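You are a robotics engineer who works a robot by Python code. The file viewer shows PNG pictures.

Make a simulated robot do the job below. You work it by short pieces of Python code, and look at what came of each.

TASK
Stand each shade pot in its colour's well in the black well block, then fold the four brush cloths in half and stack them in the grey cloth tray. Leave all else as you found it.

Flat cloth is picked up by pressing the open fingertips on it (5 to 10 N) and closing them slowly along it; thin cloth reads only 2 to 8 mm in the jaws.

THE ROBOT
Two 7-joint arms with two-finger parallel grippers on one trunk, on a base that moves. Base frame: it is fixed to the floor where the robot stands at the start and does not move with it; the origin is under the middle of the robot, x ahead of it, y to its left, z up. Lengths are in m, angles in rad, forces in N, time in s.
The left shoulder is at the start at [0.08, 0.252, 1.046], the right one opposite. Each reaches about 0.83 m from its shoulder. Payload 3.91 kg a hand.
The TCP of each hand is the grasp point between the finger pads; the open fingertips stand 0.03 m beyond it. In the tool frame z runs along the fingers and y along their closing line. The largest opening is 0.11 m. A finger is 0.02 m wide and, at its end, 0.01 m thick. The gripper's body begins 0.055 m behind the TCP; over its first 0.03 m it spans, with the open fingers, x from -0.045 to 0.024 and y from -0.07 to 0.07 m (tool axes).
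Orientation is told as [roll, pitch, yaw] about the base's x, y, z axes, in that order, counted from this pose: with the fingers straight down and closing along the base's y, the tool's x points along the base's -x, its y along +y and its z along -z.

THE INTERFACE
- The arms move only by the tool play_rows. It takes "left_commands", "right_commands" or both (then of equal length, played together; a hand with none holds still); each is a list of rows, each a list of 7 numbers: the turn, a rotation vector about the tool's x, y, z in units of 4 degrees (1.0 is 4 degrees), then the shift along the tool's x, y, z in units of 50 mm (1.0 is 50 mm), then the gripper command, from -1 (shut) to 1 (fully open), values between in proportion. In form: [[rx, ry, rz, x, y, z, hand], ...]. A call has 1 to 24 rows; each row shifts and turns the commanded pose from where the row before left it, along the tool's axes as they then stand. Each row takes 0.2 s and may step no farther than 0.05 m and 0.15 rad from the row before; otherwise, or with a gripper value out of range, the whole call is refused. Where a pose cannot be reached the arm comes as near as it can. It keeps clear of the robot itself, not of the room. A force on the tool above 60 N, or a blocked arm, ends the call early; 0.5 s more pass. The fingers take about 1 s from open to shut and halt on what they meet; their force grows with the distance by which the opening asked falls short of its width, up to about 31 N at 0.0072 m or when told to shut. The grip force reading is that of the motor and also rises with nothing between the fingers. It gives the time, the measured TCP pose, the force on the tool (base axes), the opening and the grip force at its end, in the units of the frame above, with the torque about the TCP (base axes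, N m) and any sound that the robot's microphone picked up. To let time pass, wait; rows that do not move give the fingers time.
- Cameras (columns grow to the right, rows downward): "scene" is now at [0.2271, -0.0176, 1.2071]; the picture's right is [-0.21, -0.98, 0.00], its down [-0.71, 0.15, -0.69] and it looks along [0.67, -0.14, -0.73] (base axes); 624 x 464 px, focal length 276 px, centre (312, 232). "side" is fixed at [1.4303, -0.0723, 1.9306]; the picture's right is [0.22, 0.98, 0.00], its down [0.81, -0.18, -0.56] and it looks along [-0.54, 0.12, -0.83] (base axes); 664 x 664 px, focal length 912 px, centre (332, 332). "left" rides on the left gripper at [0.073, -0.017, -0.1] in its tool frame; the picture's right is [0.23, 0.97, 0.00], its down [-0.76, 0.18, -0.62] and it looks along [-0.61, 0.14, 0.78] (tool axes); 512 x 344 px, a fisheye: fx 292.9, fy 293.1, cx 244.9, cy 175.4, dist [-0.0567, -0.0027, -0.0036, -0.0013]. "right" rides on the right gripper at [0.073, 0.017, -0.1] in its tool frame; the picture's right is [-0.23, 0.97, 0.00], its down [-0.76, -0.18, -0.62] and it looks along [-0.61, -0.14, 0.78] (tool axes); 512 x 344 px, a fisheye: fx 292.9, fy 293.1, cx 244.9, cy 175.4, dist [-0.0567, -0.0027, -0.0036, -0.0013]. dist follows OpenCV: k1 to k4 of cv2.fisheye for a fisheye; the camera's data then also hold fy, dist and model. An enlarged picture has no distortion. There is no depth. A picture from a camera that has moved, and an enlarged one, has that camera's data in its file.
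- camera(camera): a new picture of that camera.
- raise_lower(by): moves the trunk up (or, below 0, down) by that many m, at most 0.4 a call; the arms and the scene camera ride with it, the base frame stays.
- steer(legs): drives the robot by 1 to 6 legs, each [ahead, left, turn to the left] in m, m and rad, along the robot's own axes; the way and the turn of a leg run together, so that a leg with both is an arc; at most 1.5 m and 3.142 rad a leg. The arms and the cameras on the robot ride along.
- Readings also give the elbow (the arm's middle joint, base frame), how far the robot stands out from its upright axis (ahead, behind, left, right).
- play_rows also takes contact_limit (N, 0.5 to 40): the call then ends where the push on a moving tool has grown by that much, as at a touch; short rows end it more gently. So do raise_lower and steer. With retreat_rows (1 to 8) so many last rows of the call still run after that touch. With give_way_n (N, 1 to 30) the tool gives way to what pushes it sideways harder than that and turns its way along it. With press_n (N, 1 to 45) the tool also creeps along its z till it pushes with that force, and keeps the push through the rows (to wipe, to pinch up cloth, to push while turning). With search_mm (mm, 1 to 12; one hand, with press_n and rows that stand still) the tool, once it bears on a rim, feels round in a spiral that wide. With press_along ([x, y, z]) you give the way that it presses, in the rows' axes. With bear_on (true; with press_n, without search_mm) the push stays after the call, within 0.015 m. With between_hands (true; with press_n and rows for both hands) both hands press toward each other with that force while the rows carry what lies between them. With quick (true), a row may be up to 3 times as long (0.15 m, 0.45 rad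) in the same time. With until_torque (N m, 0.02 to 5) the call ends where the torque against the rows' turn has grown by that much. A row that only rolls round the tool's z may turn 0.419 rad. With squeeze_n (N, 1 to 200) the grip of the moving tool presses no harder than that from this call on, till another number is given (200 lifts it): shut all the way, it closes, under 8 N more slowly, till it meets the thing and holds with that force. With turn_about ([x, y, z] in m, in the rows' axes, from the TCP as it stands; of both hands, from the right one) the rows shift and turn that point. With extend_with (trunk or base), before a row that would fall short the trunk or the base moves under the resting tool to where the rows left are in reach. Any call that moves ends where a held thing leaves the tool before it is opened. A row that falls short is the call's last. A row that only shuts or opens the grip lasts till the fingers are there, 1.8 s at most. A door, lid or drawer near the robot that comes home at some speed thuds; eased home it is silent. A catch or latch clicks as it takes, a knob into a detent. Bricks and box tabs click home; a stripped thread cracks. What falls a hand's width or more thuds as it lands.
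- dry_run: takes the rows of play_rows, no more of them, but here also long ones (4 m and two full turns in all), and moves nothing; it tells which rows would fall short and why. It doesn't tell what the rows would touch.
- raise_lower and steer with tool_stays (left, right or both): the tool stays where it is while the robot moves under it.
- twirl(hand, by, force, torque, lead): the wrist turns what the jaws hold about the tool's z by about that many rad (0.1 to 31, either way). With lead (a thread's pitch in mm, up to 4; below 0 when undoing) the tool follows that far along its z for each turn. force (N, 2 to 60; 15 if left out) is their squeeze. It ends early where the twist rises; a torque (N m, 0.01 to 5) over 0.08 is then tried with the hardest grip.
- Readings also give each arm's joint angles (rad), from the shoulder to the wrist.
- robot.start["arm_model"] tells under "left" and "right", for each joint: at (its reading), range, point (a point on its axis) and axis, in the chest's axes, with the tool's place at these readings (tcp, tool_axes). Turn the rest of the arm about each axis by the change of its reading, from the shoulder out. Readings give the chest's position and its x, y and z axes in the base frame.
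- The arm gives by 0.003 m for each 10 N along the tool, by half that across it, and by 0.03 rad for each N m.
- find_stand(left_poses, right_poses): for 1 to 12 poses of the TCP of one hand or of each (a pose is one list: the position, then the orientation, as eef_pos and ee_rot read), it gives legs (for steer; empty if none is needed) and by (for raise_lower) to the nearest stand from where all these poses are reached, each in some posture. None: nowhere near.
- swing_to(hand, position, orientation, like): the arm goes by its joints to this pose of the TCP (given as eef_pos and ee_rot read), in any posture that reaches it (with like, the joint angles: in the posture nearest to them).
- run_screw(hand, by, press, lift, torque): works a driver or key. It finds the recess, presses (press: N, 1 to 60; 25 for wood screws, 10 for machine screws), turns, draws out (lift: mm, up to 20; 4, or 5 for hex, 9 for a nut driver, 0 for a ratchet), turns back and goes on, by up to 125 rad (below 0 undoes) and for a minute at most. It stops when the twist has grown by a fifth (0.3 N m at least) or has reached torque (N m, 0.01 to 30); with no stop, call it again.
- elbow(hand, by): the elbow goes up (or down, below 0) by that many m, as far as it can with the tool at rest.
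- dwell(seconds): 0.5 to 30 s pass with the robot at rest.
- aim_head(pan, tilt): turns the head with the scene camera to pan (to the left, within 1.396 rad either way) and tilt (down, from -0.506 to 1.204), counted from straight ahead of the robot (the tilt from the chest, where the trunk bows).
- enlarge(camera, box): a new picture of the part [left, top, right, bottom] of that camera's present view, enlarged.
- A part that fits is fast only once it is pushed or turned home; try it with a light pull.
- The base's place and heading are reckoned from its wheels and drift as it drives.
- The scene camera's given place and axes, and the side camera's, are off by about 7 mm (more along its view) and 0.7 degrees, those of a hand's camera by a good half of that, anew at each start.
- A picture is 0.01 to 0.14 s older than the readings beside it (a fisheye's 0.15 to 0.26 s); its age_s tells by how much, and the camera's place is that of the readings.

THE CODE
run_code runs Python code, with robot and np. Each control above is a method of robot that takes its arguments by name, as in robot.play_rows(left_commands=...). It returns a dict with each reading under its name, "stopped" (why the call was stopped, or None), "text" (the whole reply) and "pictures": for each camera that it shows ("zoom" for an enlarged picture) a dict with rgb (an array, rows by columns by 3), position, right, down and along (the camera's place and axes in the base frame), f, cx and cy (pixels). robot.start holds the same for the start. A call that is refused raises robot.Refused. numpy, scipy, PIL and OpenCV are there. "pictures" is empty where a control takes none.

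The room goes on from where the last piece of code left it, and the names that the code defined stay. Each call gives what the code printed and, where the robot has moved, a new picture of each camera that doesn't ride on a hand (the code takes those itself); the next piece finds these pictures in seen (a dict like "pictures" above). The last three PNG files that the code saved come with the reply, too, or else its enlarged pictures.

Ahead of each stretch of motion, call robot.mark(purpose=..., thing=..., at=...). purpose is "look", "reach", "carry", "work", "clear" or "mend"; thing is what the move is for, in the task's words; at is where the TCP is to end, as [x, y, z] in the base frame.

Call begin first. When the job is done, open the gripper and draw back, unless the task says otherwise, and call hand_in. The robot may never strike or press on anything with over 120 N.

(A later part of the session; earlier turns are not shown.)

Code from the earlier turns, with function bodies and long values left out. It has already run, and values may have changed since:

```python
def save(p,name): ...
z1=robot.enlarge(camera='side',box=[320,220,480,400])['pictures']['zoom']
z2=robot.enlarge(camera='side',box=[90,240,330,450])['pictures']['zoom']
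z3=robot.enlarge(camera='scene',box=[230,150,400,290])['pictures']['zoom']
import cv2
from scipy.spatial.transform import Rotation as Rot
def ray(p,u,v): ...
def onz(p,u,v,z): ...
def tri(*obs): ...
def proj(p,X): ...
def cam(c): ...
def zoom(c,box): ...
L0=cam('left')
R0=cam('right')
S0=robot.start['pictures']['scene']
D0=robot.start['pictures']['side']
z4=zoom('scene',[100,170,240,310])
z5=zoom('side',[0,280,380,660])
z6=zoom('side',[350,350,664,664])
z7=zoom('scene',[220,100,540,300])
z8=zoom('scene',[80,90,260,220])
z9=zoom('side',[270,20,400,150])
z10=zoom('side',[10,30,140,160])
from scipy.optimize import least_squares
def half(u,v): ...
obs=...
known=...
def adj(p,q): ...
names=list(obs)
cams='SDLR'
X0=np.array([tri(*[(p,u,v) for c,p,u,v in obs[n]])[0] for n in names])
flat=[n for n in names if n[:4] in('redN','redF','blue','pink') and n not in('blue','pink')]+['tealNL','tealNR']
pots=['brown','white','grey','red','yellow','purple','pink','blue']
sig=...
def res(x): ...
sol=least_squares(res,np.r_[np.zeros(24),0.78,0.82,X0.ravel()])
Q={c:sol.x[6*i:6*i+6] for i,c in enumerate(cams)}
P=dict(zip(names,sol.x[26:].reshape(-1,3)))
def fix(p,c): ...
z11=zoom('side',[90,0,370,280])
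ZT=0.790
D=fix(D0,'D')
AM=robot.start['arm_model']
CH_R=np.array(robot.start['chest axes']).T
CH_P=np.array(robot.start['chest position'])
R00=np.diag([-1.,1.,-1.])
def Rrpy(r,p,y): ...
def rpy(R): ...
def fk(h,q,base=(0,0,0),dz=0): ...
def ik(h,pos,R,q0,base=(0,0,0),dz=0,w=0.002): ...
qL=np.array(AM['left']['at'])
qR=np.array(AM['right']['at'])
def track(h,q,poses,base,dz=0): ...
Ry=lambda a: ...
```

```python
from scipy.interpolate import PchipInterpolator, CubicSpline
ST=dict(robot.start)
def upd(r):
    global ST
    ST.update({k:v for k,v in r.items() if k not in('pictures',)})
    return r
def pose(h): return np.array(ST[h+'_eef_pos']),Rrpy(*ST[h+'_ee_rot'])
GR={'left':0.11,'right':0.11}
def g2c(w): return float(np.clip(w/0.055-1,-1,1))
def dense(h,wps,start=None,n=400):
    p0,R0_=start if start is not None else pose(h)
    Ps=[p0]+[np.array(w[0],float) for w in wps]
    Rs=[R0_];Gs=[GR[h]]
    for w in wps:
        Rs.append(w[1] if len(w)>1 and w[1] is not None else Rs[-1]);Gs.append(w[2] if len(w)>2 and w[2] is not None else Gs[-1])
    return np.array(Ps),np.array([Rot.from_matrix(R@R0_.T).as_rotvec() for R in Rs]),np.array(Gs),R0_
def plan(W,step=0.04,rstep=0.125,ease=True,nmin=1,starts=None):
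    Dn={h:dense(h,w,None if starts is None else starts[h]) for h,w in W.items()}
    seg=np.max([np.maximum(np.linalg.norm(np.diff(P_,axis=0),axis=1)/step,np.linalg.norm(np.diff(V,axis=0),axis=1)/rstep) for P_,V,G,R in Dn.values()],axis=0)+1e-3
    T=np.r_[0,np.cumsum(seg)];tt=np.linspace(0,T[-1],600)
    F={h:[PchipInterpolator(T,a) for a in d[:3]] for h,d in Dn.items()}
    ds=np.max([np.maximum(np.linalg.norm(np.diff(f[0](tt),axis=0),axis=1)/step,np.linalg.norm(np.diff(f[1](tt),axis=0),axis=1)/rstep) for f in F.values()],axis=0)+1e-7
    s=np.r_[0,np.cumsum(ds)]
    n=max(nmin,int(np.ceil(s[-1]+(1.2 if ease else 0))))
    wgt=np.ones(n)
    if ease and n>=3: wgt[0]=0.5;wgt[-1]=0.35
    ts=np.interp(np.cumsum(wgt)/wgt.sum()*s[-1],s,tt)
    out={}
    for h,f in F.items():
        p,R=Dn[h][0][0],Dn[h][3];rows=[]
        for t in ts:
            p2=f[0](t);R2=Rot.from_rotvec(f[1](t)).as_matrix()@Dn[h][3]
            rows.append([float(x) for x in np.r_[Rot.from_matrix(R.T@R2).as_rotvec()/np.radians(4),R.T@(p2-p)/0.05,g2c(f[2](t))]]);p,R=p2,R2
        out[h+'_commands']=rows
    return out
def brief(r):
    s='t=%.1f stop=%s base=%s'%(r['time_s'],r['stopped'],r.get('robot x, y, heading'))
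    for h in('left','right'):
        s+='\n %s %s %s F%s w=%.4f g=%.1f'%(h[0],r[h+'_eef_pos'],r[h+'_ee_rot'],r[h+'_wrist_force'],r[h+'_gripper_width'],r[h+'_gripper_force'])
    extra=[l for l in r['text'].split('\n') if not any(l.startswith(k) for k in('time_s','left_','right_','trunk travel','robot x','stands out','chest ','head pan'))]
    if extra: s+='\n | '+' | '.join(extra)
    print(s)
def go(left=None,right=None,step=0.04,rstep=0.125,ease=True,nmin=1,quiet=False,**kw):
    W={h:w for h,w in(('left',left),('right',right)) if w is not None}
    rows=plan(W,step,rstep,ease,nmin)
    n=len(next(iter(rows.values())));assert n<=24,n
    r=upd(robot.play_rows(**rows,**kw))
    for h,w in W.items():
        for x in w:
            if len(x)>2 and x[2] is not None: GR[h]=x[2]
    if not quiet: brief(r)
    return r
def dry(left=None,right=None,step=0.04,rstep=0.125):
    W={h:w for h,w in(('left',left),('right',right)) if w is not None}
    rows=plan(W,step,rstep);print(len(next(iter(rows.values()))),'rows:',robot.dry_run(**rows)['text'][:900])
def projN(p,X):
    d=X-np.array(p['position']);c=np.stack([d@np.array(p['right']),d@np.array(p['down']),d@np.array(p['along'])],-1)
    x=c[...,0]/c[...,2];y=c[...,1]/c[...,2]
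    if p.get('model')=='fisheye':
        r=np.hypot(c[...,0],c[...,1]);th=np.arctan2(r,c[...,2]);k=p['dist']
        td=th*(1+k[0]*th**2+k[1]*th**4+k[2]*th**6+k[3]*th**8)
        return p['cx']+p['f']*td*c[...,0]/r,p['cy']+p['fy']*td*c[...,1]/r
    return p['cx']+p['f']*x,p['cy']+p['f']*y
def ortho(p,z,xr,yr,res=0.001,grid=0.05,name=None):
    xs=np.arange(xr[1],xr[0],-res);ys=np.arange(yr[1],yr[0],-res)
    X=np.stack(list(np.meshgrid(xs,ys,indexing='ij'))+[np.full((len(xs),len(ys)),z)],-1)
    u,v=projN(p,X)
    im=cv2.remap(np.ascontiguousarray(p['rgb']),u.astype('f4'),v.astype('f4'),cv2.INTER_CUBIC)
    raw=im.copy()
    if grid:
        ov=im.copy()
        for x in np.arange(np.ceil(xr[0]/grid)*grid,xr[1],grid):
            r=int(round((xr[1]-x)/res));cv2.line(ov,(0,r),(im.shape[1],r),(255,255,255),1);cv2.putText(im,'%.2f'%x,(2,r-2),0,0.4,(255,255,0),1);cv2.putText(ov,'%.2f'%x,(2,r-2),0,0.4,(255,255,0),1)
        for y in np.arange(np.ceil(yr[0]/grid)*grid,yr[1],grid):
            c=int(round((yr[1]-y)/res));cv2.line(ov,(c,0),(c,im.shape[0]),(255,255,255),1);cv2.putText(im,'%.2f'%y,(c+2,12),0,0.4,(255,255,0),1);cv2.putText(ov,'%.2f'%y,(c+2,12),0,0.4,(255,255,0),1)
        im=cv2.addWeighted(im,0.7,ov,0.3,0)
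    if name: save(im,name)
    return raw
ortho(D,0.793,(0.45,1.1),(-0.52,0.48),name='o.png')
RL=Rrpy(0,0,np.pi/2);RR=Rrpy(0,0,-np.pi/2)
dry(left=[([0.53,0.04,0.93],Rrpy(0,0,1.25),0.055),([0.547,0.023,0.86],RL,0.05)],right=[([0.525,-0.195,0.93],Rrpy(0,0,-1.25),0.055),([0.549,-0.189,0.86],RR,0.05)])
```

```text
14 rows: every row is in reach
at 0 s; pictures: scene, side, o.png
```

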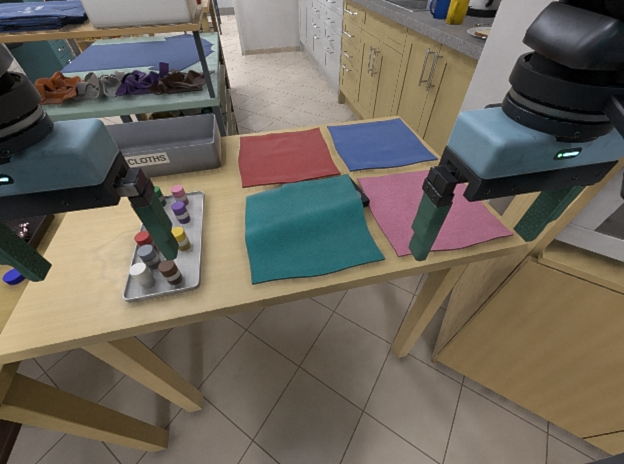

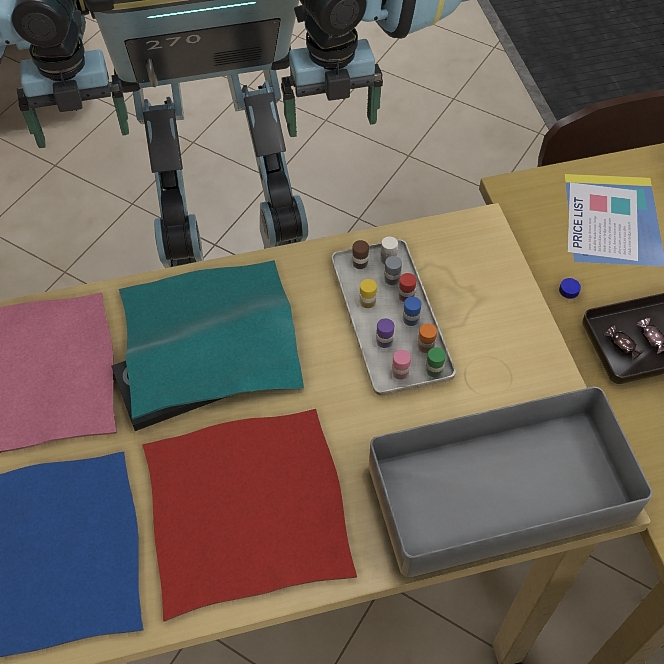

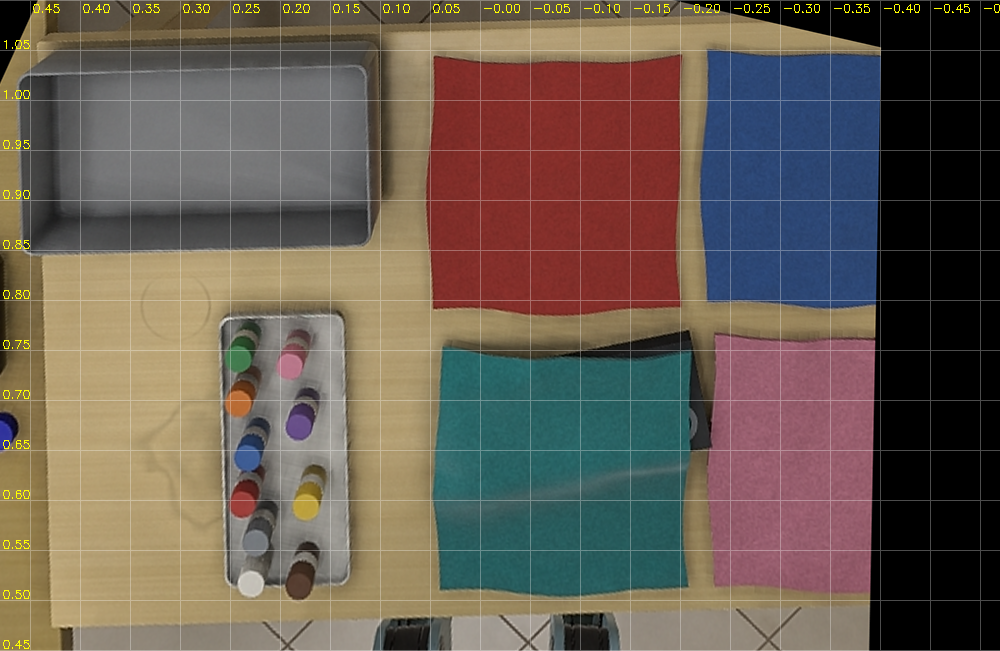

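```python
robot.mark(purpose='reach',thing='teal brush cloth',at=[0.546,0.022,0.823])
r=go(left=[([0.53,0.04,0.93],Rrpy(0,0,1.25),0.055),([0.546,0.022,0.845],RL,0.05)],right=[([0.525,-0.195,0.93],Rrpy(0,0,-1.25),0.055),([0.547,-0.188,0.845],RR,0.05)])
print(r['text'])
def hands(name='h.png'):
    a,b=cam('left'),cam('right')
    save(np.hstack([cv2.resize(p['rgb'],None,fx=1.5,fy=1.5,interpolation=cv2.INTER_CUBIC) for p in(a,b)]),name);return a,b
L1,R1=hands()
z12=zoom('side',[90,170,330,410]);save(z12,'z12.png')
```

```text
t=3.3 stop=None base=[0.0003, -0.0025, -0.003]
 l [0.5456, 0.0212, 0.8451] [0.003, -0.002, 1.569] F[0.2, 0.1, -0.2] w=0.0511 g=0.0
 r [0.547, -0.1886, 0.8447] [-0.005, 0.002, -1.571] F[0.0, -0.5, 0.7] w=0.0499 g=0.0
 | left joints allow a turn about the tool's z of: [2.618, -3.665] | right joints allow a turn about the tool's z of: [3.665, -2.443]
time_s: 3.3
left_eef_pos: [0.5456, 0.0212, 0.8451]
left_ee_rot: [0.003, -0.002, 1.569]
left_wrist_force: [0.2, 0.1, -0.2]
left_wrist_torque: [-0.02, 0.02, 0.0]
left_gripper_width: 0.0511
left_gripper_force: 0.0
left_joint angles: [2.358, 0.19, -1.901, 1.442, -1.321, 1.319, -0.387]
left_elbow: [0.4071, 0.2871, 1.105]
right_eef_pos: [0.547, -0.1886, 0.8447]
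right_ee_rot: [-0.005, 0.002, -1.571]
right_wrist_force: [0.0, -0.5, 0.7]
right_wrist_torque: [0.06, 0.0, -0.01]
right_gripper_width: 0.0499
right_gripper_force: 0.0
right_joint angles: [2.353, 0.634, -1.887, 1.677, -1.421, 1.365, -0.571]
right_elbow: [0.361, -0.426, 1.0941]
left joints allow a turn about the tool's z of: [2.618, -3.665]
right joints allow a turn about the tool's z of: [3.665, -2.443]
trunk travel left (down, up): [-0.307, 0.207]
robot x, y, heading: [0.0003, -0.0025, -0.003]
stands out: [0.6, 0.31, 0.36, 0.5]
chest position: [0.0625, -0.0002, 1.0571]
chest axes: [[0.837, 0.0001, -0.5473], [0.0, 1.0, 0.0002], [0.5473, -0.0002, 0.837]]
head pan, tilt: [-0.208, 0.813]
at 3 s; pictures: scene, side, h.png, z12.png
```

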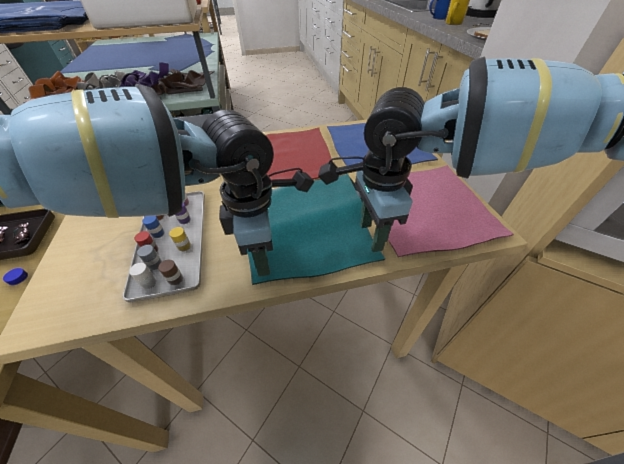

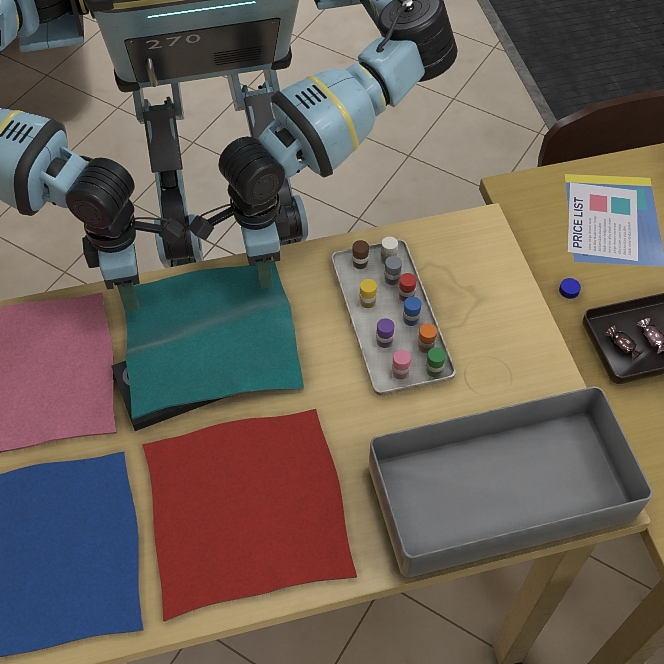

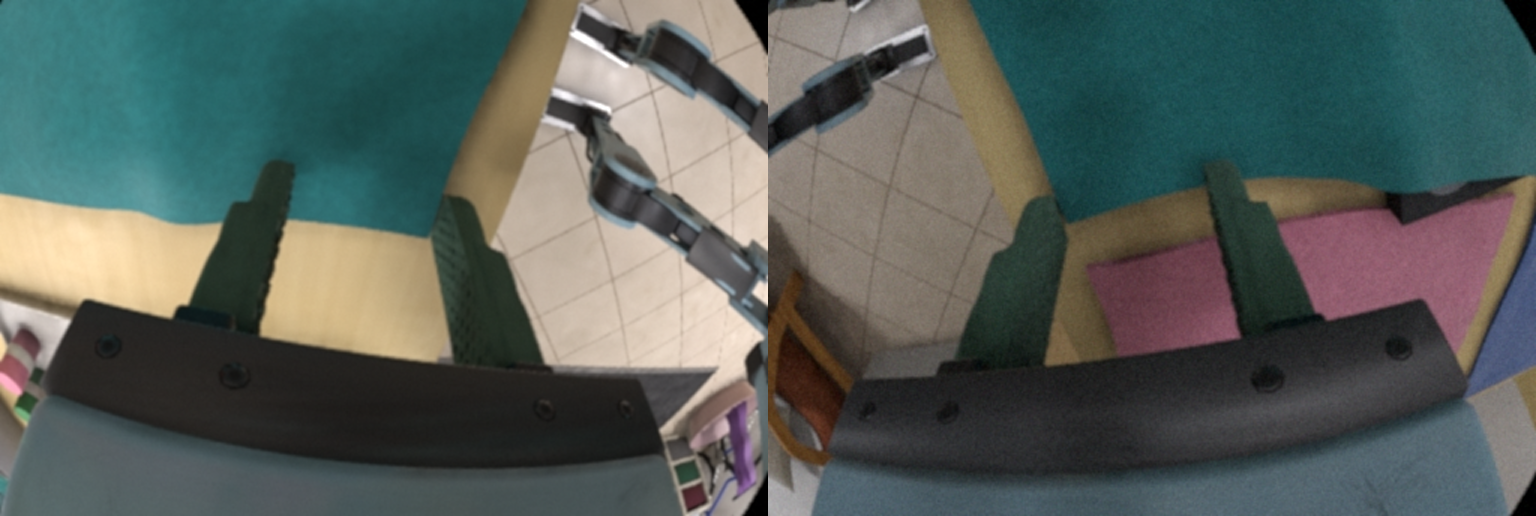

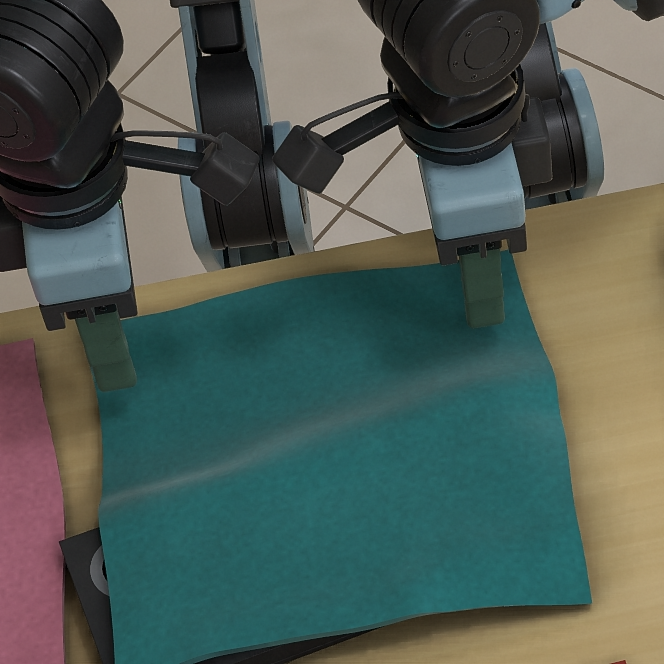

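```python
def h15(u,v): return ((u%768)+0.5)/1.5-0.5,(v+0.5)/1.5-0.5
for z in(0.785,0.793):
  for Qs in (0,1):
    print(z,Qs,onz(adj(L1,Q['L']*Qs),*h15(430,238),z),onz(adj(R1,Q['R']*Qs),*h15(1066,220),z),onz(adj(R1,Q['R']*Qs),*h15(1087,266),z))
print(tri((L1,*h15(430,238)),(L0,*half(284,181))),tri((R1,*h15(1066,220)),(R0,*half(537,289))),tri((R1,*h15(1087,266)),(R0,*half(496,299))))
# finger tips in hand cams
for h,p in(('left',L1),('right',R1)):
    t,R=pose(h);w=ST[h+'_gripper_width']
    for sy in(-1,1):
        X=t+R@np.array([0.008,sy*w/2,0.03]);print(h,sy,(proj(p,X)+.5)*1.5+[768*(h=='right'),0],(proj(adj(p,Q[h[0].upper()]),X)+.5)*1.5+[768*(h=='right'),0])
print(tri((fix(z12,'D'),485,324),(fix(seen['scene'],'S'),263,262)), onz(fix(z12,'D'),486,324,0.815),onz(fix(z12,'D'),118,388,0.815))
```

```text
0.785 0 [0.5126 0.0494 0.785 ] [ 0.5107 -0.2081  0.785 ] [ 0.5122 -0.2352  0.785 ]
0.785 1 [0.5115 0.0511 0.785 ] [ 0.5097 -0.2094  0.785 ] [ 0.5113 -0.237   0.785 ]
0.793 0 [0.5152 0.0442 0.793 ] [ 0.5134 -0.2034  0.793 ] [ 0.5148 -0.2291  0.793 ]
0.793 1 [0.5142 0.0458 0.793 ] [ 0.5123 -0.2048  0.793 ] [ 0.5139 -0.2309  0.793 ]
(array([0.5133, 0.0437, 0.7915]), [0.002, 0.002]) (array([ 0.5129, -0.2056,  0.7907]), [0.0008, 0.0008]) (array([ 0.5143, -0.2332,  0.7898]), [0.0015, 0.0015])
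left -1 [304.0517 171.2009] [305.5404 169.004 ]
left 1 [452.1245 202.0142] [449.8903 198.8004]
right -1 [1060.7181  196.2362] [1062.6897  193.0064]
right 1 [1203.3776  166.7418] [1203.1322  164.315 ]
(array([0.5582, 0.0179, 0.7888]), [0.0006, 0.0006]) [0.5783 0.0158 0.815 ] [ 0.5768 -0.1878  0.815 ]
at 3 s; pictures: none, as the robot has not moved
```

```python
r=go(left=[([0.549,0.023,0.828],RL)],right=[([0.549,-0.188,0.828],RR)],nmin=2,contact_limit=5)
def still(n,hs=('left','right'),g=None):
    return {h+'_commands':[[0,0,0,0,0,0,g2c(GR[h] if g is None else g)] for i in range(n)] for h in hs}
r=upd(robot.play_rows(**still(5),press_n=7));brief(r)
L2,R2=hands()
```

```text
t=4.5 stop=None base=[0.0004, -0.0025, -0.003]
 l [0.5489, 0.0232, 0.8281] [0.001, -0.002, 1.569] F[0.0, 0.1, 0.0] w=0.0511 g=0.1
 r [0.5484, -0.1871, 0.8281] [0.004, -0.002, -1.569] F[0.0, -0.1, 0.3] w=0.0499 g=0.0
 | left joints allow a turn about the tool's z of: [2.618, -3.665] | right joints allow a turn about the tool's z of: [3.665, -2.443]
t=6.0 stop=None base=[0.0003, -0.0025, -0.003]
 l [0.5495, 0.023, 0.8222] [-0.009, 0.002, 1.569] F[-0.5, 0.6, 7.9] w=0.0497 g=0.0
 r [0.5486, -0.1874, 0.8159] [0.006, 0.0, -1.569] F[0.1, -0.1, 3.4] w=0.0499 g=0.1
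 | left joints allow a turn about the tool's z of: [2.618, -3.491] | right joints allow a turn about the tool's z of: [3.491, -2.443]
at 6 s; pictures: scene, side, h.png
```

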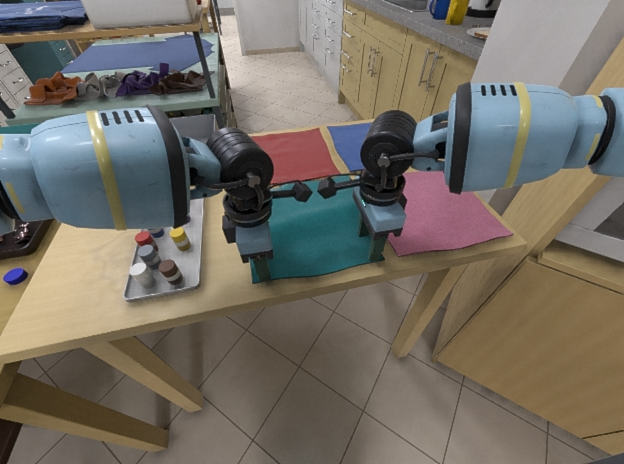

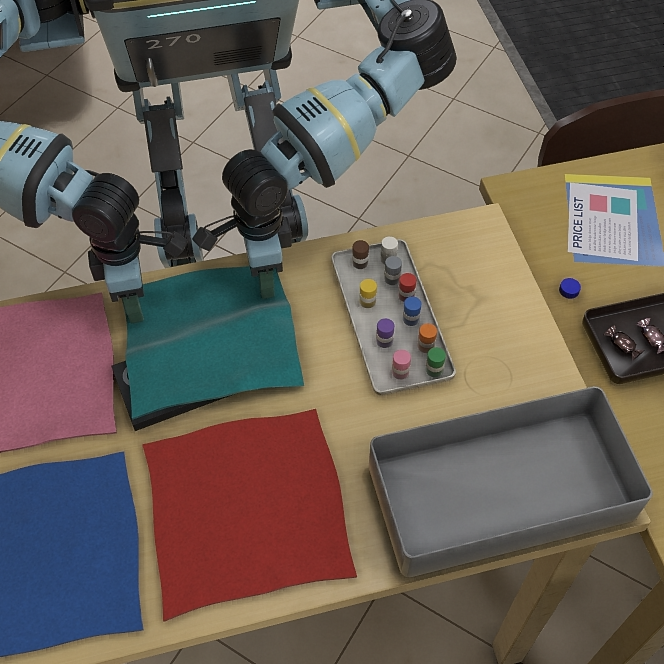

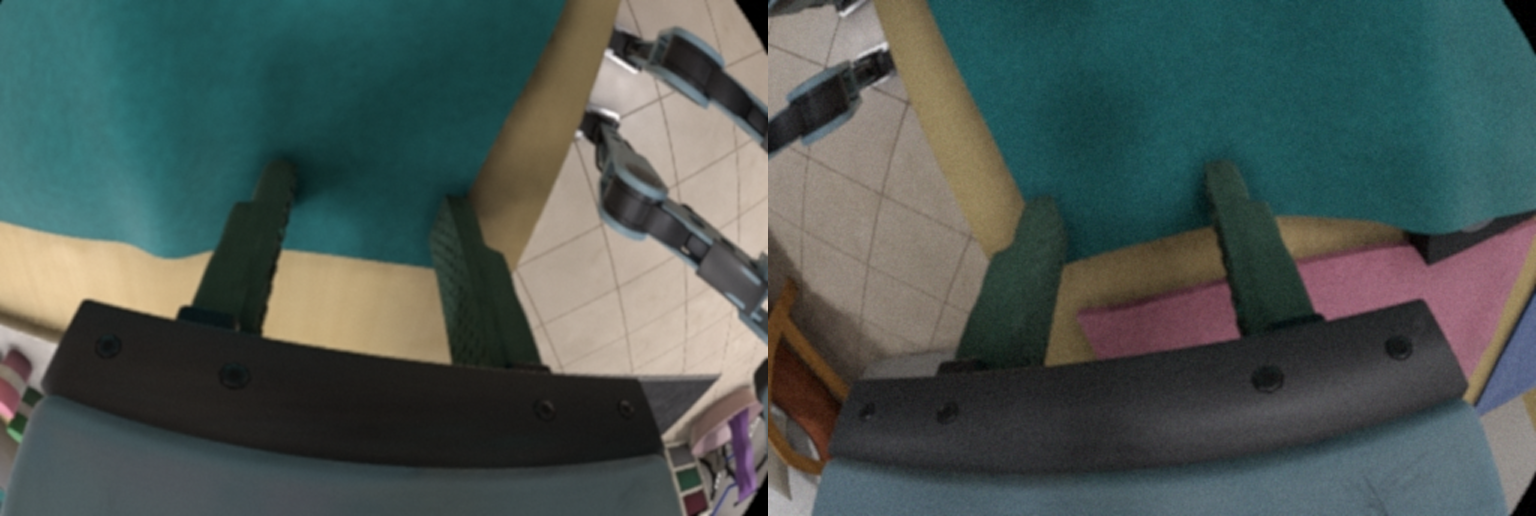

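```python
def pinch(hs=('left','right'),pre=3,n=10,f=7):
    rows={h+'_commands':[[0,0,0,0,0,0,g2c(w)] for w in [GR[h]]*pre+list(np.linspace(GR[h],0,n+1)[1:])+[0]] for h in hs}
    r=upd(robot.play_rows(**rows,press_n=f))
    for h in hs: GR[h]=0
    brief(r);return r
robot.mark(purpose='work',thing='teal brush cloth',at=[0.549,0.023,0.822])
r=pinch()
L3,R3=hands()
z13=zoom('side',[90,220,330,440]);save(z13,'z13.png')
```

```text
t=14.4 stop=None base=[0.0003, -0.0025, -0.003]
 l [0.5485, 0.0232, 0.8222] [-0.002, 0.005, 1.569] F[-0.7, -0.9, 7.0] w=0.0062 g=6.7
 r [0.5497, -0.1869, 0.8154] [0.007, -0.004, -1.567] F[2.0, 0.4, 6.7] w=0.0057 g=6.1
 | left joints allow a turn about the tool's z of: [2.618, -3.491] | right joints allow a turn about the tool's z of: [3.491, -2.443]
at 14 s; pictures: scene, side, h.png, z13.png
```

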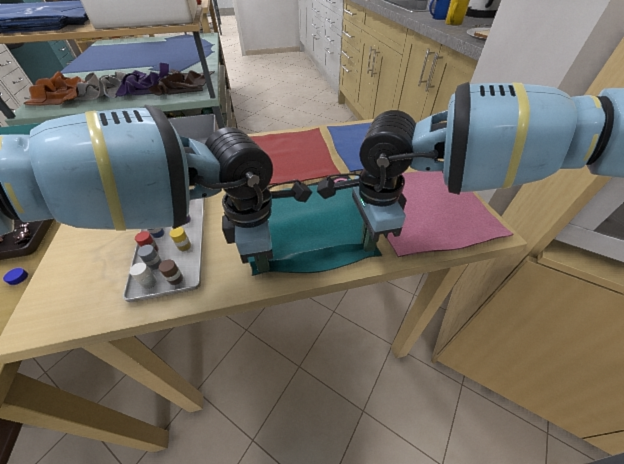

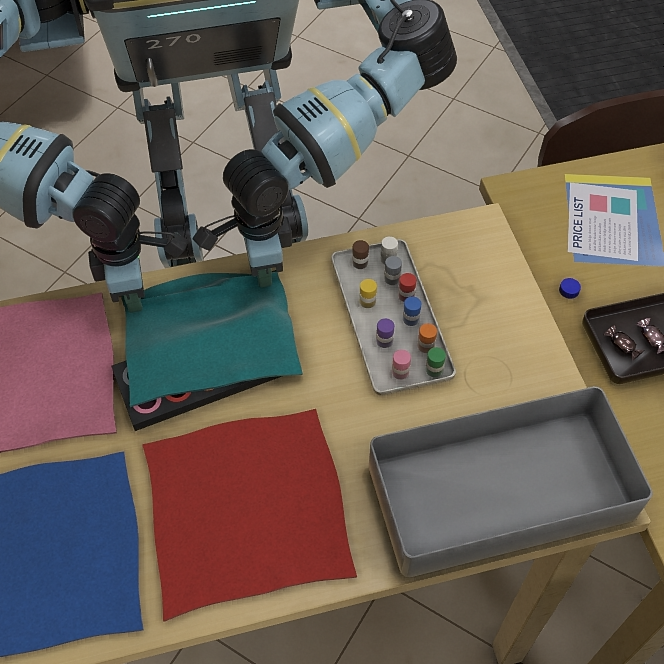

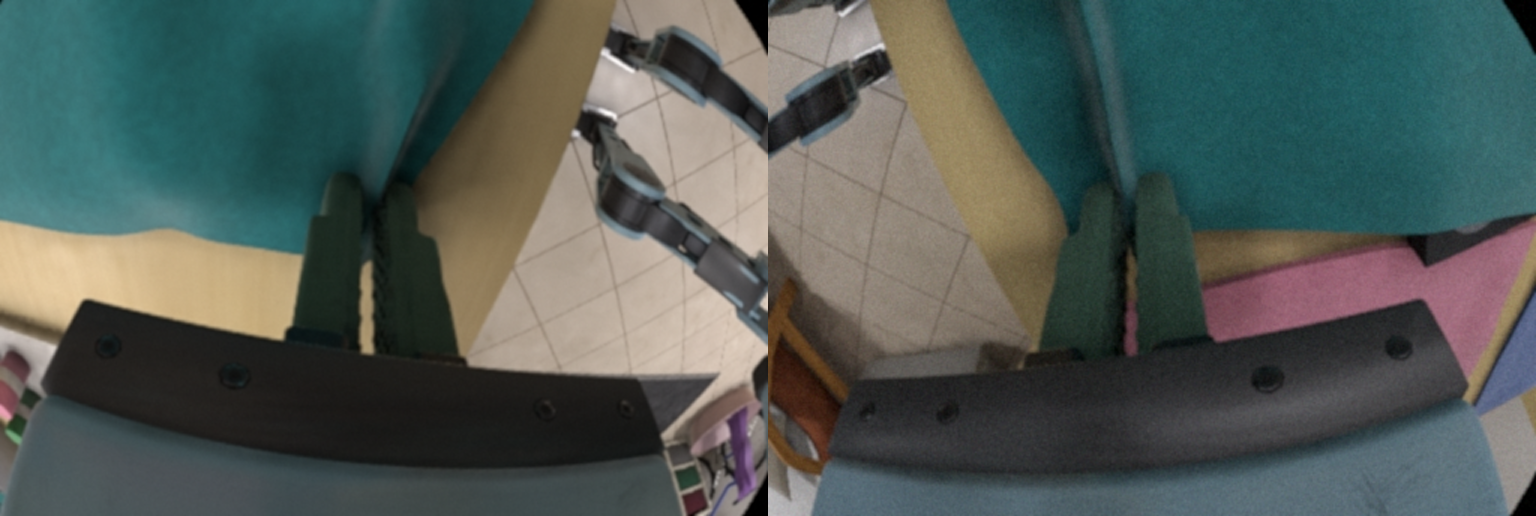

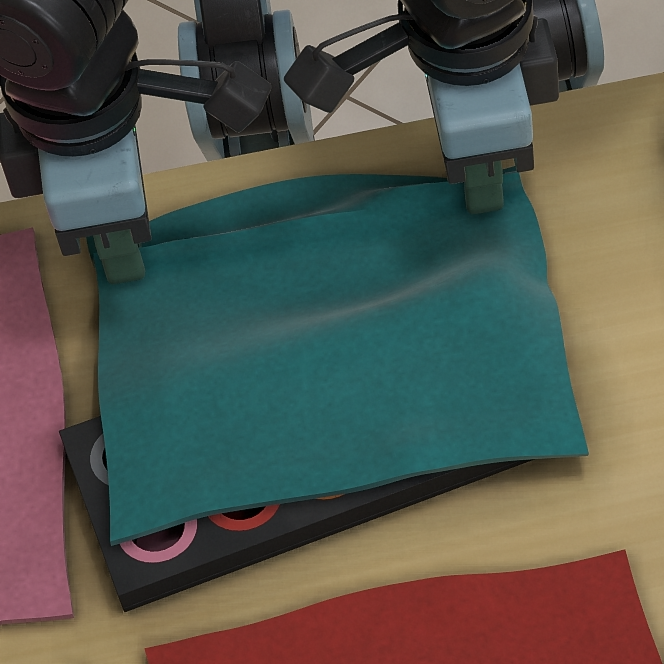

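```python
DZ={'left':0.0065,'right':0.0}
def two(x,yc,ztip,tilt=0,g=None,span=0.211,yaw=0):
    # both hands by their fingertip middles; ztip in the right hand's reckoning
    out=[]
    Rz=Rot.from_euler('z',yaw).as_matrix()
    for h,s,R in(('left',1,RL),('right',-1,RR)):
        Rh=Rz@Ry(-np.radians(tilt))@R
        out.append((np.array([x,yc,ztip+DZ[h]])+Rz@np.array([0,s*span/2,0])-Rh@np.array([0,0,0.03]),Rh,g))
    return out
def pair(lst): return dict(left=[a[0] for a in lst],right=[a[1] for a in lst])
W=pair([two(0.555,-0.082,0.82,3),two(0.61,-0.07,0.93,20),two(0.69,-0.04,1.025,40)])
dry(**W,step=0.03)
robot.mark(purpose='carry',thing='teal brush cloth',at=[0.67,0.065,1.05])
r=go(**W,step=0.03)
z14=zoom('side',[60,150,380,470]);save(z14,'z14.png')
```

```text
11 rows: every row is in reach
t=17.2 stop=None base=[0.0003, -0.0025, -0.003]
 l [0.6717, 0.0656, 1.052] [-0.7, -0.003, 1.576] F[-0.3, -0.3, -0.4] w=0.0055 g=4.7
 r [0.6706, -0.147, 1.0434] [0.696, 0.0, -1.576] F[0.0, 0.6, -0.2] w=0.0053 g=5.3
 | left joints allow a turn about the tool's z of: [2.618, -3.491] | right joints allow a turn about the tool's z of: [3.491, -2.443]
at 17 s; pictures: scene, side, z14.png
```

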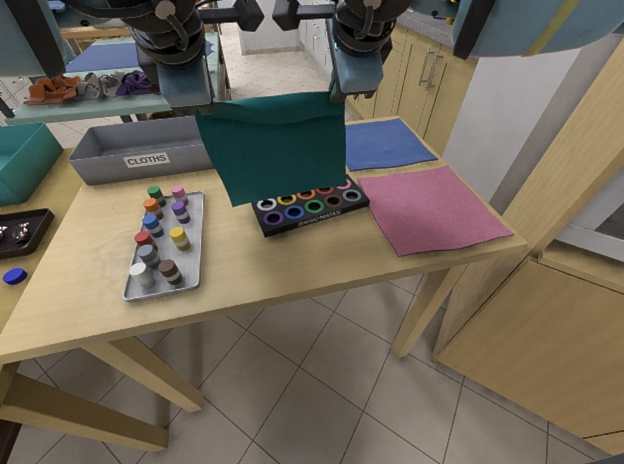

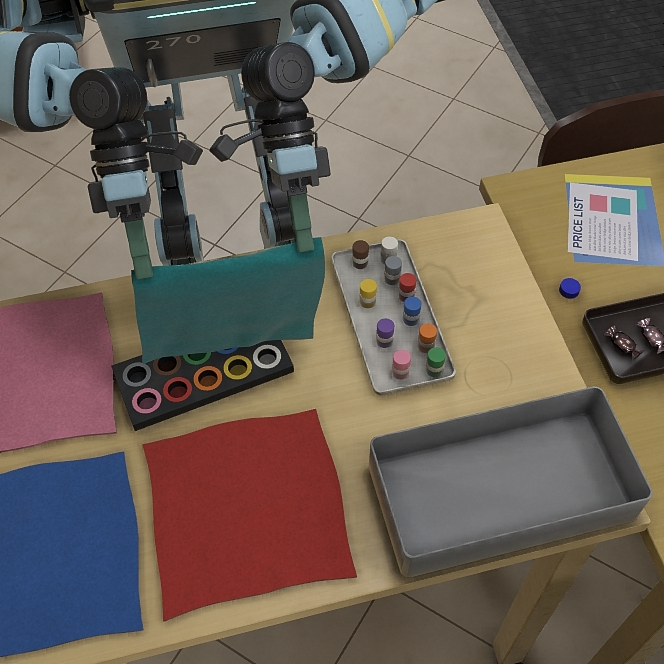

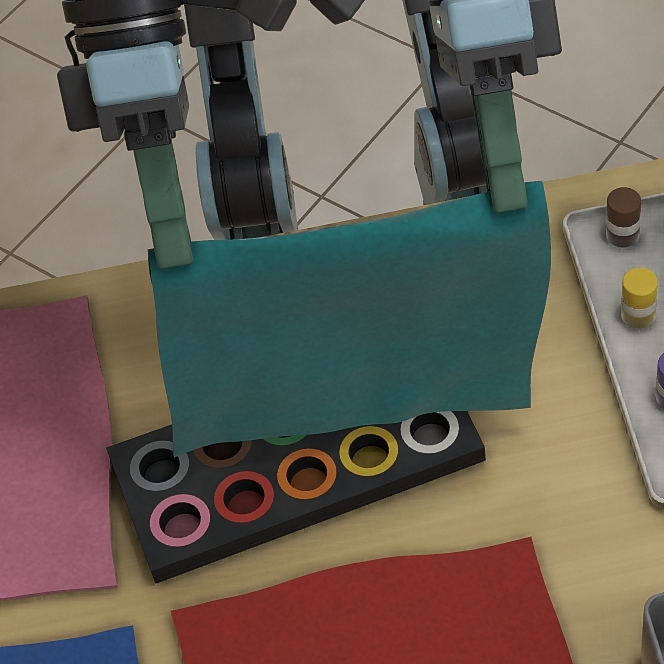

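```python
z15=zoom('scene',[180,80,390,245]);save(z15,'z15.png')
z16=zoom('side',[105,290,305,440]);save(z16,'z16.png')
z17=zoom('scene',[110,175,230,305]);save(z17,'z17.png')
```

```text
at 20 s; pictures: z15.png, z16.png, z17.png
```

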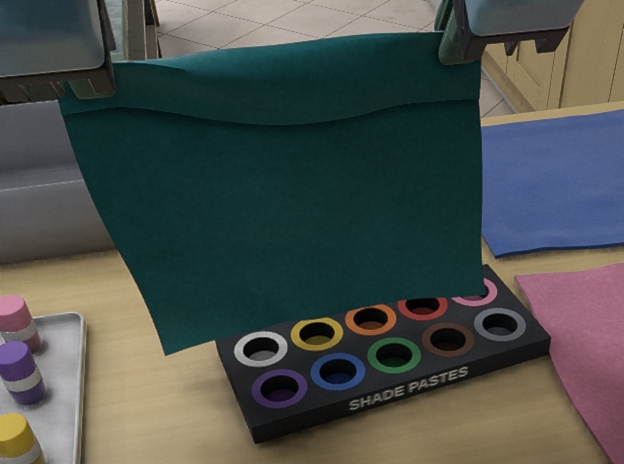

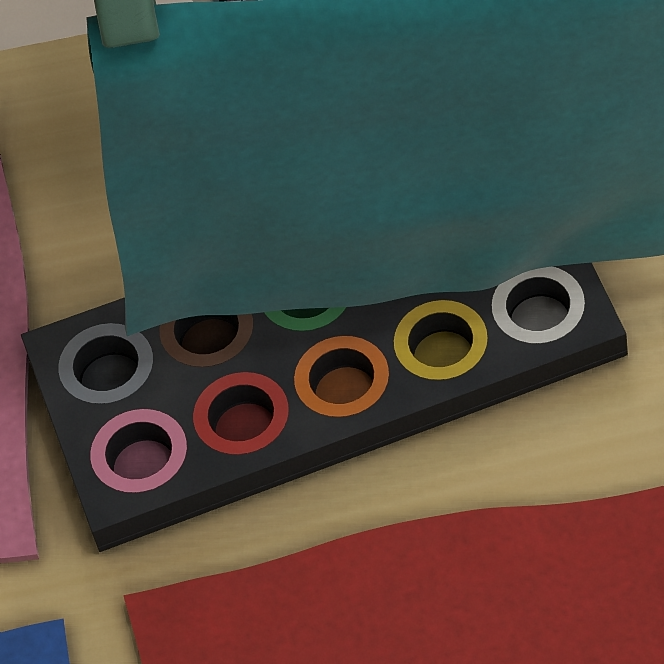

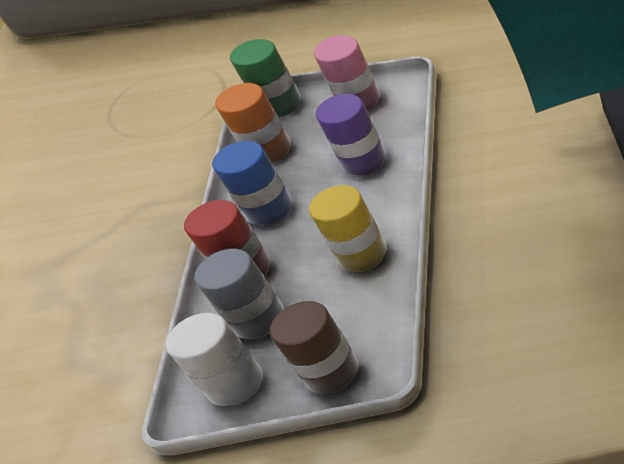

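```python
def T2(ps,a,pd,b): return tri((fix(ps,'S'),*a),(fix(pd,'D'),*b))
print('bottom L',T2(z15,(165,355),z14,(531,407)),'bottom R',T2(z15,(485,295),z14,(175,456)))
print('top L',T2(z15,(60,97),z14,(543,182)))
for n,a,b in[('white',(261,348.5),(538.5,304.5)),('yellow',(317,333),(441,339.5)),('orange',(371,318.5),(341.5,376)),('grey',(500,324.5),(106,363.5)),('brown',(448,339.5),(207,326)),('cornerNR',(550,338),(21,335))]:
    print(n,T2(z15,a,z16,b))
for n,b in[('red',(241,413)),('pink',(139,450.5))]: print(n,onz(fix(z16,'D'),*b,0.811))
for n,a in[('purple',(279,388)),('blue',(338,371.5)),('green',(394,355.5))]: print(n,onz(fix(z15,'S'),*a,0.811))
print('ring outer',np.linalg.norm(onz(fix(z16,'D'),294,376,.811)-onz(fix(z16,'D'),389,376,.811)),'inner',np.linalg.norm(onz(fix(z16,'D'),308.5,376,.811)-onz(fix(z16,'D'),374.5,376,.811)))
print('block bottom',onz(fix(z15,'S'),255,444,0.789),onz(fix(z15,'S'),253,429,0.811))
PT={}
for n,a,b in[('brown',(298,322),(187,96)),('white',(198,335),(293,84)),('grey',(224,267),(309,156)),('red',(212,217),(361,220)),('yellow',(336,202),(216,241)),('blue',(238,157),(379,306)),('purple',(339,109),(279,387)),('orange',(239,99),(436,406)),('pink',(337,49),(339,503)),('green',(253,53),(467,495))]:
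    PT[n]=T2(z17,a,z1,b)[0];print(n,T2(z17,a,z1,b))
print('cap dia',np.linalg.norm(onz(fix(z1,'D'),185,241,.835)-onz(fix(z1,'D'),247,241,.835)),'body dia',np.linalg.norm(onz(fix(z1,'D'),182,295,.802)-onz(fix(z1,'D'),245,295,.802)))
print('tips',onz(fix(z14,'D'),510,208,1.025),onz(fix(z14,'D'),176,265,1.025))
```

```text
bottom L (array([0.7007, 0.068 , 0.8132]), [0.0002, 0.0002]) bottom R (array([ 0.6975, -0.1814,  0.8317]), [0.0011, 0.0011])
top L (array([0.6753, 0.082 , 1.0236]), [0.003, 0.003])
white (array([ 0.6993, -0.0045,  0.8076]), [0.0001, 0.0001])
yellow (array([ 0.7081, -0.0496,  0.8081]), [0.0001, 0.0001])
orange (array([ 0.7169, -0.0948,  0.8079]), [0.0001, 0.0001])
grey (array([ 0.6877, -0.1941,  0.808 ]), [0.0001, 0.0001])
brown (array([ 0.6784, -0.1487,  0.8083]), [0.0, 0.0])
cornerNR (array([ 0.6645, -0.2285,  0.8073]), [0.0005, 0.0005])
red [ 0.7277 -0.1397  0.811 ]
pink [ 0.7366 -0.1845  0.811 ]
purple [ 0.649  -0.0131  0.811 ]
blue [ 0.6574 -0.0582  0.811 ]
green [ 0.6661 -0.1029  0.811 ]
ring outer 0.04118464097769838 inner 0.028612487403751725
block bottom [0.6179 0.0101 0.789 ] [0.612  0.0091 0.811 ]
brown (array([0.5481, 0.1731, 0.836 ]), [0.0002, 0.0002])
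white (array([0.551 , 0.2182, 0.8348]), [0.0002, 0.0002])
grey (array([0.5908, 0.2143, 0.8355]), [0.0004, 0.0004])
red (array([0.6276, 0.2269, 0.835 ]), [0.0001, 0.0001])
yellow (array([0.6251, 0.166 , 0.8352]), [0.0003, 0.0003])
blue (array([0.6714, 0.2223, 0.8349]), [0.0002, 0.0002])
purple (array([0.7009, 0.1731, 0.8348]), [0.0001, 0.0001])
orange (array([0.7231, 0.2313, 0.834 ]), [0.0001, 0.0001])
pink (array([0.759 , 0.1815, 0.8343]), [0.0003, 0.0003])
green (array([0.7662, 0.2312, 0.8339]), [0.0003, 0.0003])
cap dia 0.02536997828279851 body dia 0.026256126908111296
tips [0.6915 0.0604 1.025 ] [ 0.6902 -0.1459  1.025 ]
at 20 s; pictures: none, as the robot has not moved
```

```python
L4,R4=hands()
za=zoom('scene',[170,70,270,145]);zb=zoom('scene',[290,60,390,135])
save(np.hstack([za['rgb'],zb['rgb']]),'zz.png')
ortho(fix(z14,'D'),0.793,(0.45,1.1),(-0.52,0.48))
def onx(p,u,v,x):
    o,d=ray(p,u,v); return o+d*(x-o[0])/d[0]
for a in[(165,355),(216,338),(290,318),(400,303),(485,295),(64,113),(110,108),(280,125),(479,98)]: print(a,onx(fix(z15,'S'),*a,0.699))
```

```text
(165, 355) [0.699  0.0675 0.8147]
(216, 338) [0.699  0.0276 0.8243]
(290, 318) [ 0.699  -0.0295  0.8338]
(400, 303) [ 0.699  -0.1146  0.834 ]
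(485, 295) [ 0.699  -0.183   0.8306]
(64, 113) [0.699  0.0844 1.0039]
(110, 108) [0.699  0.0585 1.0042]
(280, 125) [ 0.699  -0.0381  0.984 ]
(479, 98) [ 0.699  -0.1649  0.9885]
at 20 s; pictures: h.png, zz.png
```

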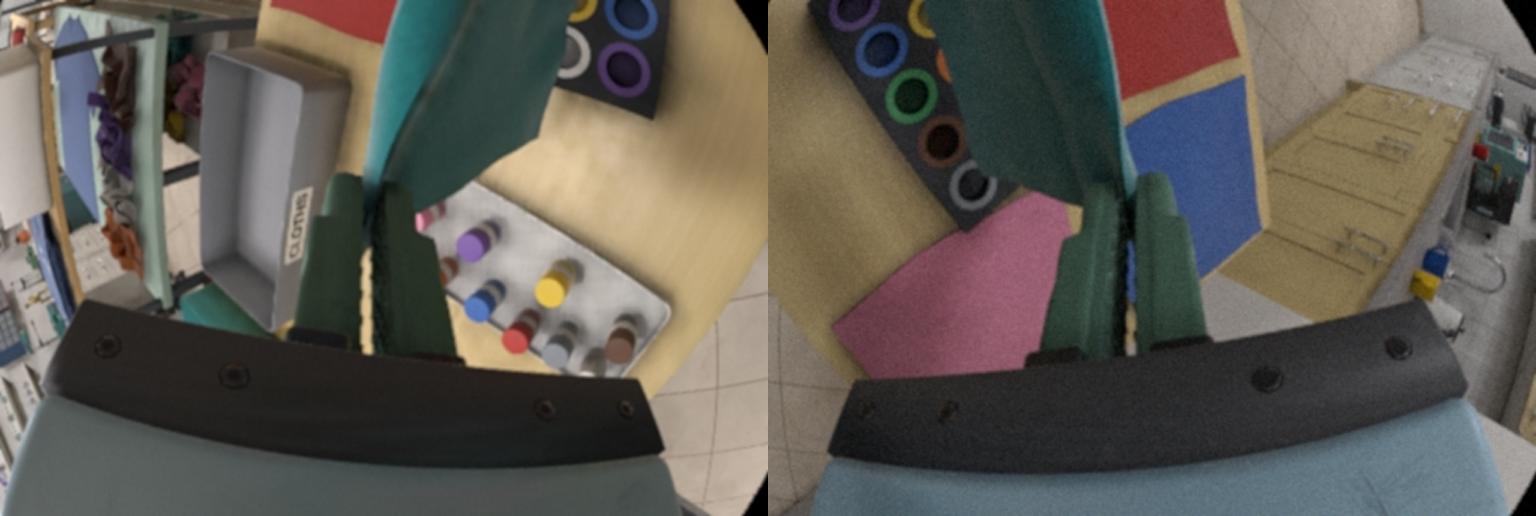

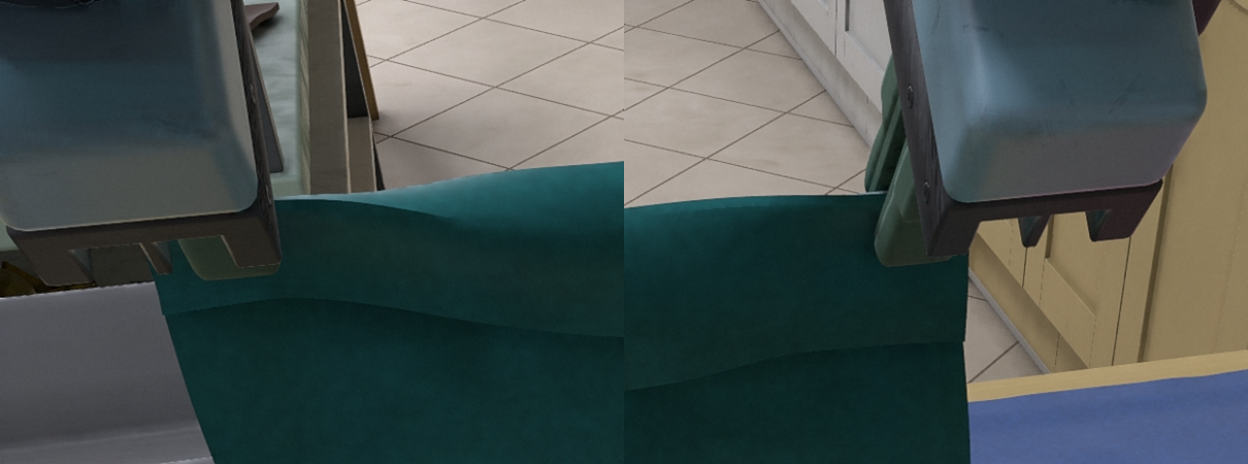

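```python
robot.mark(purpose='carry',thing='teal brush cloth',at=[0.85,-0.05,1.05])
r=upd(robot.steer(legs=[[0.18,-0.115,0.0]]));brief(r)
z18=zoom('side',[60,220,380,540]);save(z18,'z18.png')
```

```text
t=22.2 stop=None base=[0.1789, -0.1191, 0.0]
 l [0.8513, -0.0498, 1.0511] [-0.7, -0.005, 1.574] F[-0.3, 0.1, -0.6] w=0.0055 g=4.9
 r [0.8499, -0.2622, 1.0428] [0.696, 0.0, -1.578] F[0.0, 0.4, -0.3] w=0.0053 g=5.1
at 22 s; pictures: scene, side, z18.png
```

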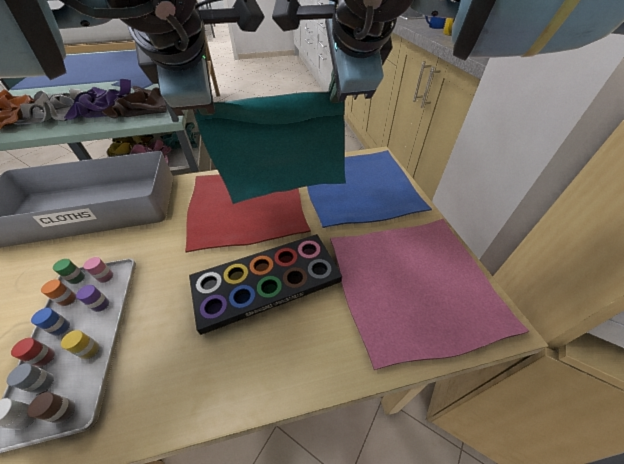

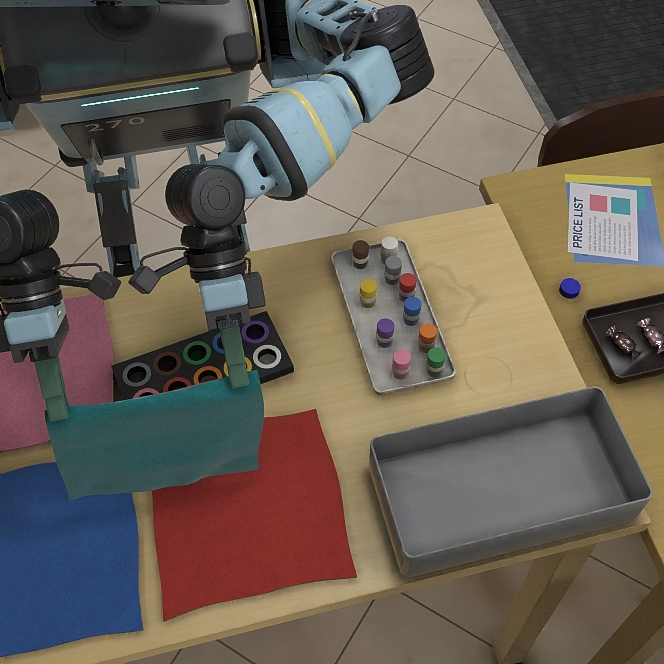

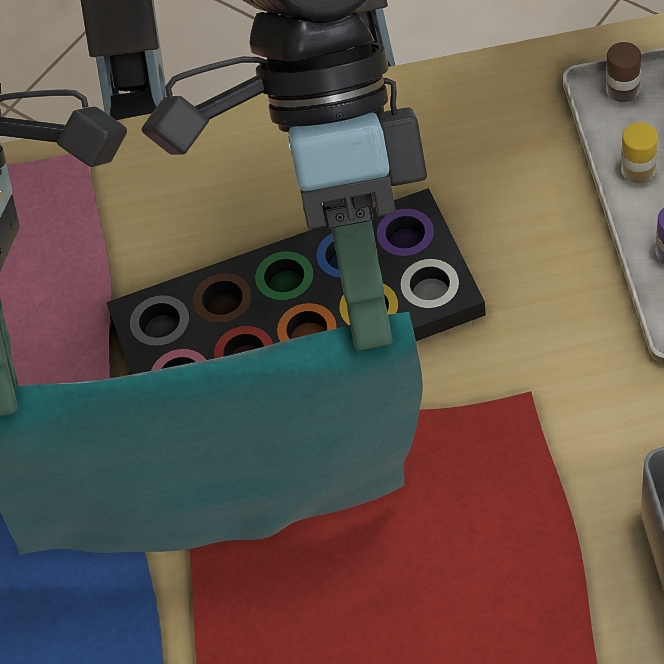

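```python
print('left tip by side cam',onz(fix(z18,'D'),374,347,1.025),'told',pose('left')[0]+pose('left')[1]@[0,-.008,0.03])
z19=zoom('scene',[175,215,365,355]);save(z19,'z19.png')
Sx=fix(seen['scene'],'S')
print(onz(Sx,208.5,282,.808),onz(Sx,319.5,269,.808),onz(Sx,187,251,.792),onz(Sx,310,232,.792))
def skew(p2,dx,dz):
    (a,Ra,g),(b,Rb,g2)=p2
    return [(a+np.array([dx/2,0,dz/2]),Ra,g),(b-np.array([dx/2,0,dz/2]),Rb,g2)]
yc=-0.115
Wd=pair([skew(two(0.95,-0.13,1.035,47),0,0.01),skew(two(1.015,yc,1.005,52),0,0.018),skew(two(0.985,yc,0.945,45),-0.005,0.014),skew(two(0.91,yc,0.865,30),-0.012,0.006),skew(two(0.835,yc,0.808,12),-0.018,0)])
dry(**Wd,step=0.025)
```

```text
left tip by side cam [ 0.875  -0.0555  1.025 ] told [ 0.8767 -0.0496  1.0333]
[ 0.6994 -0.0034  0.808 ] [ 0.6861 -0.1932  0.808 ] [0.7919 0.0454 0.792 ] [ 0.791  -0.1975  0.792 ]
19 rows: every row is in reach
at 25 s; pictures: scene, side, z19.png
```

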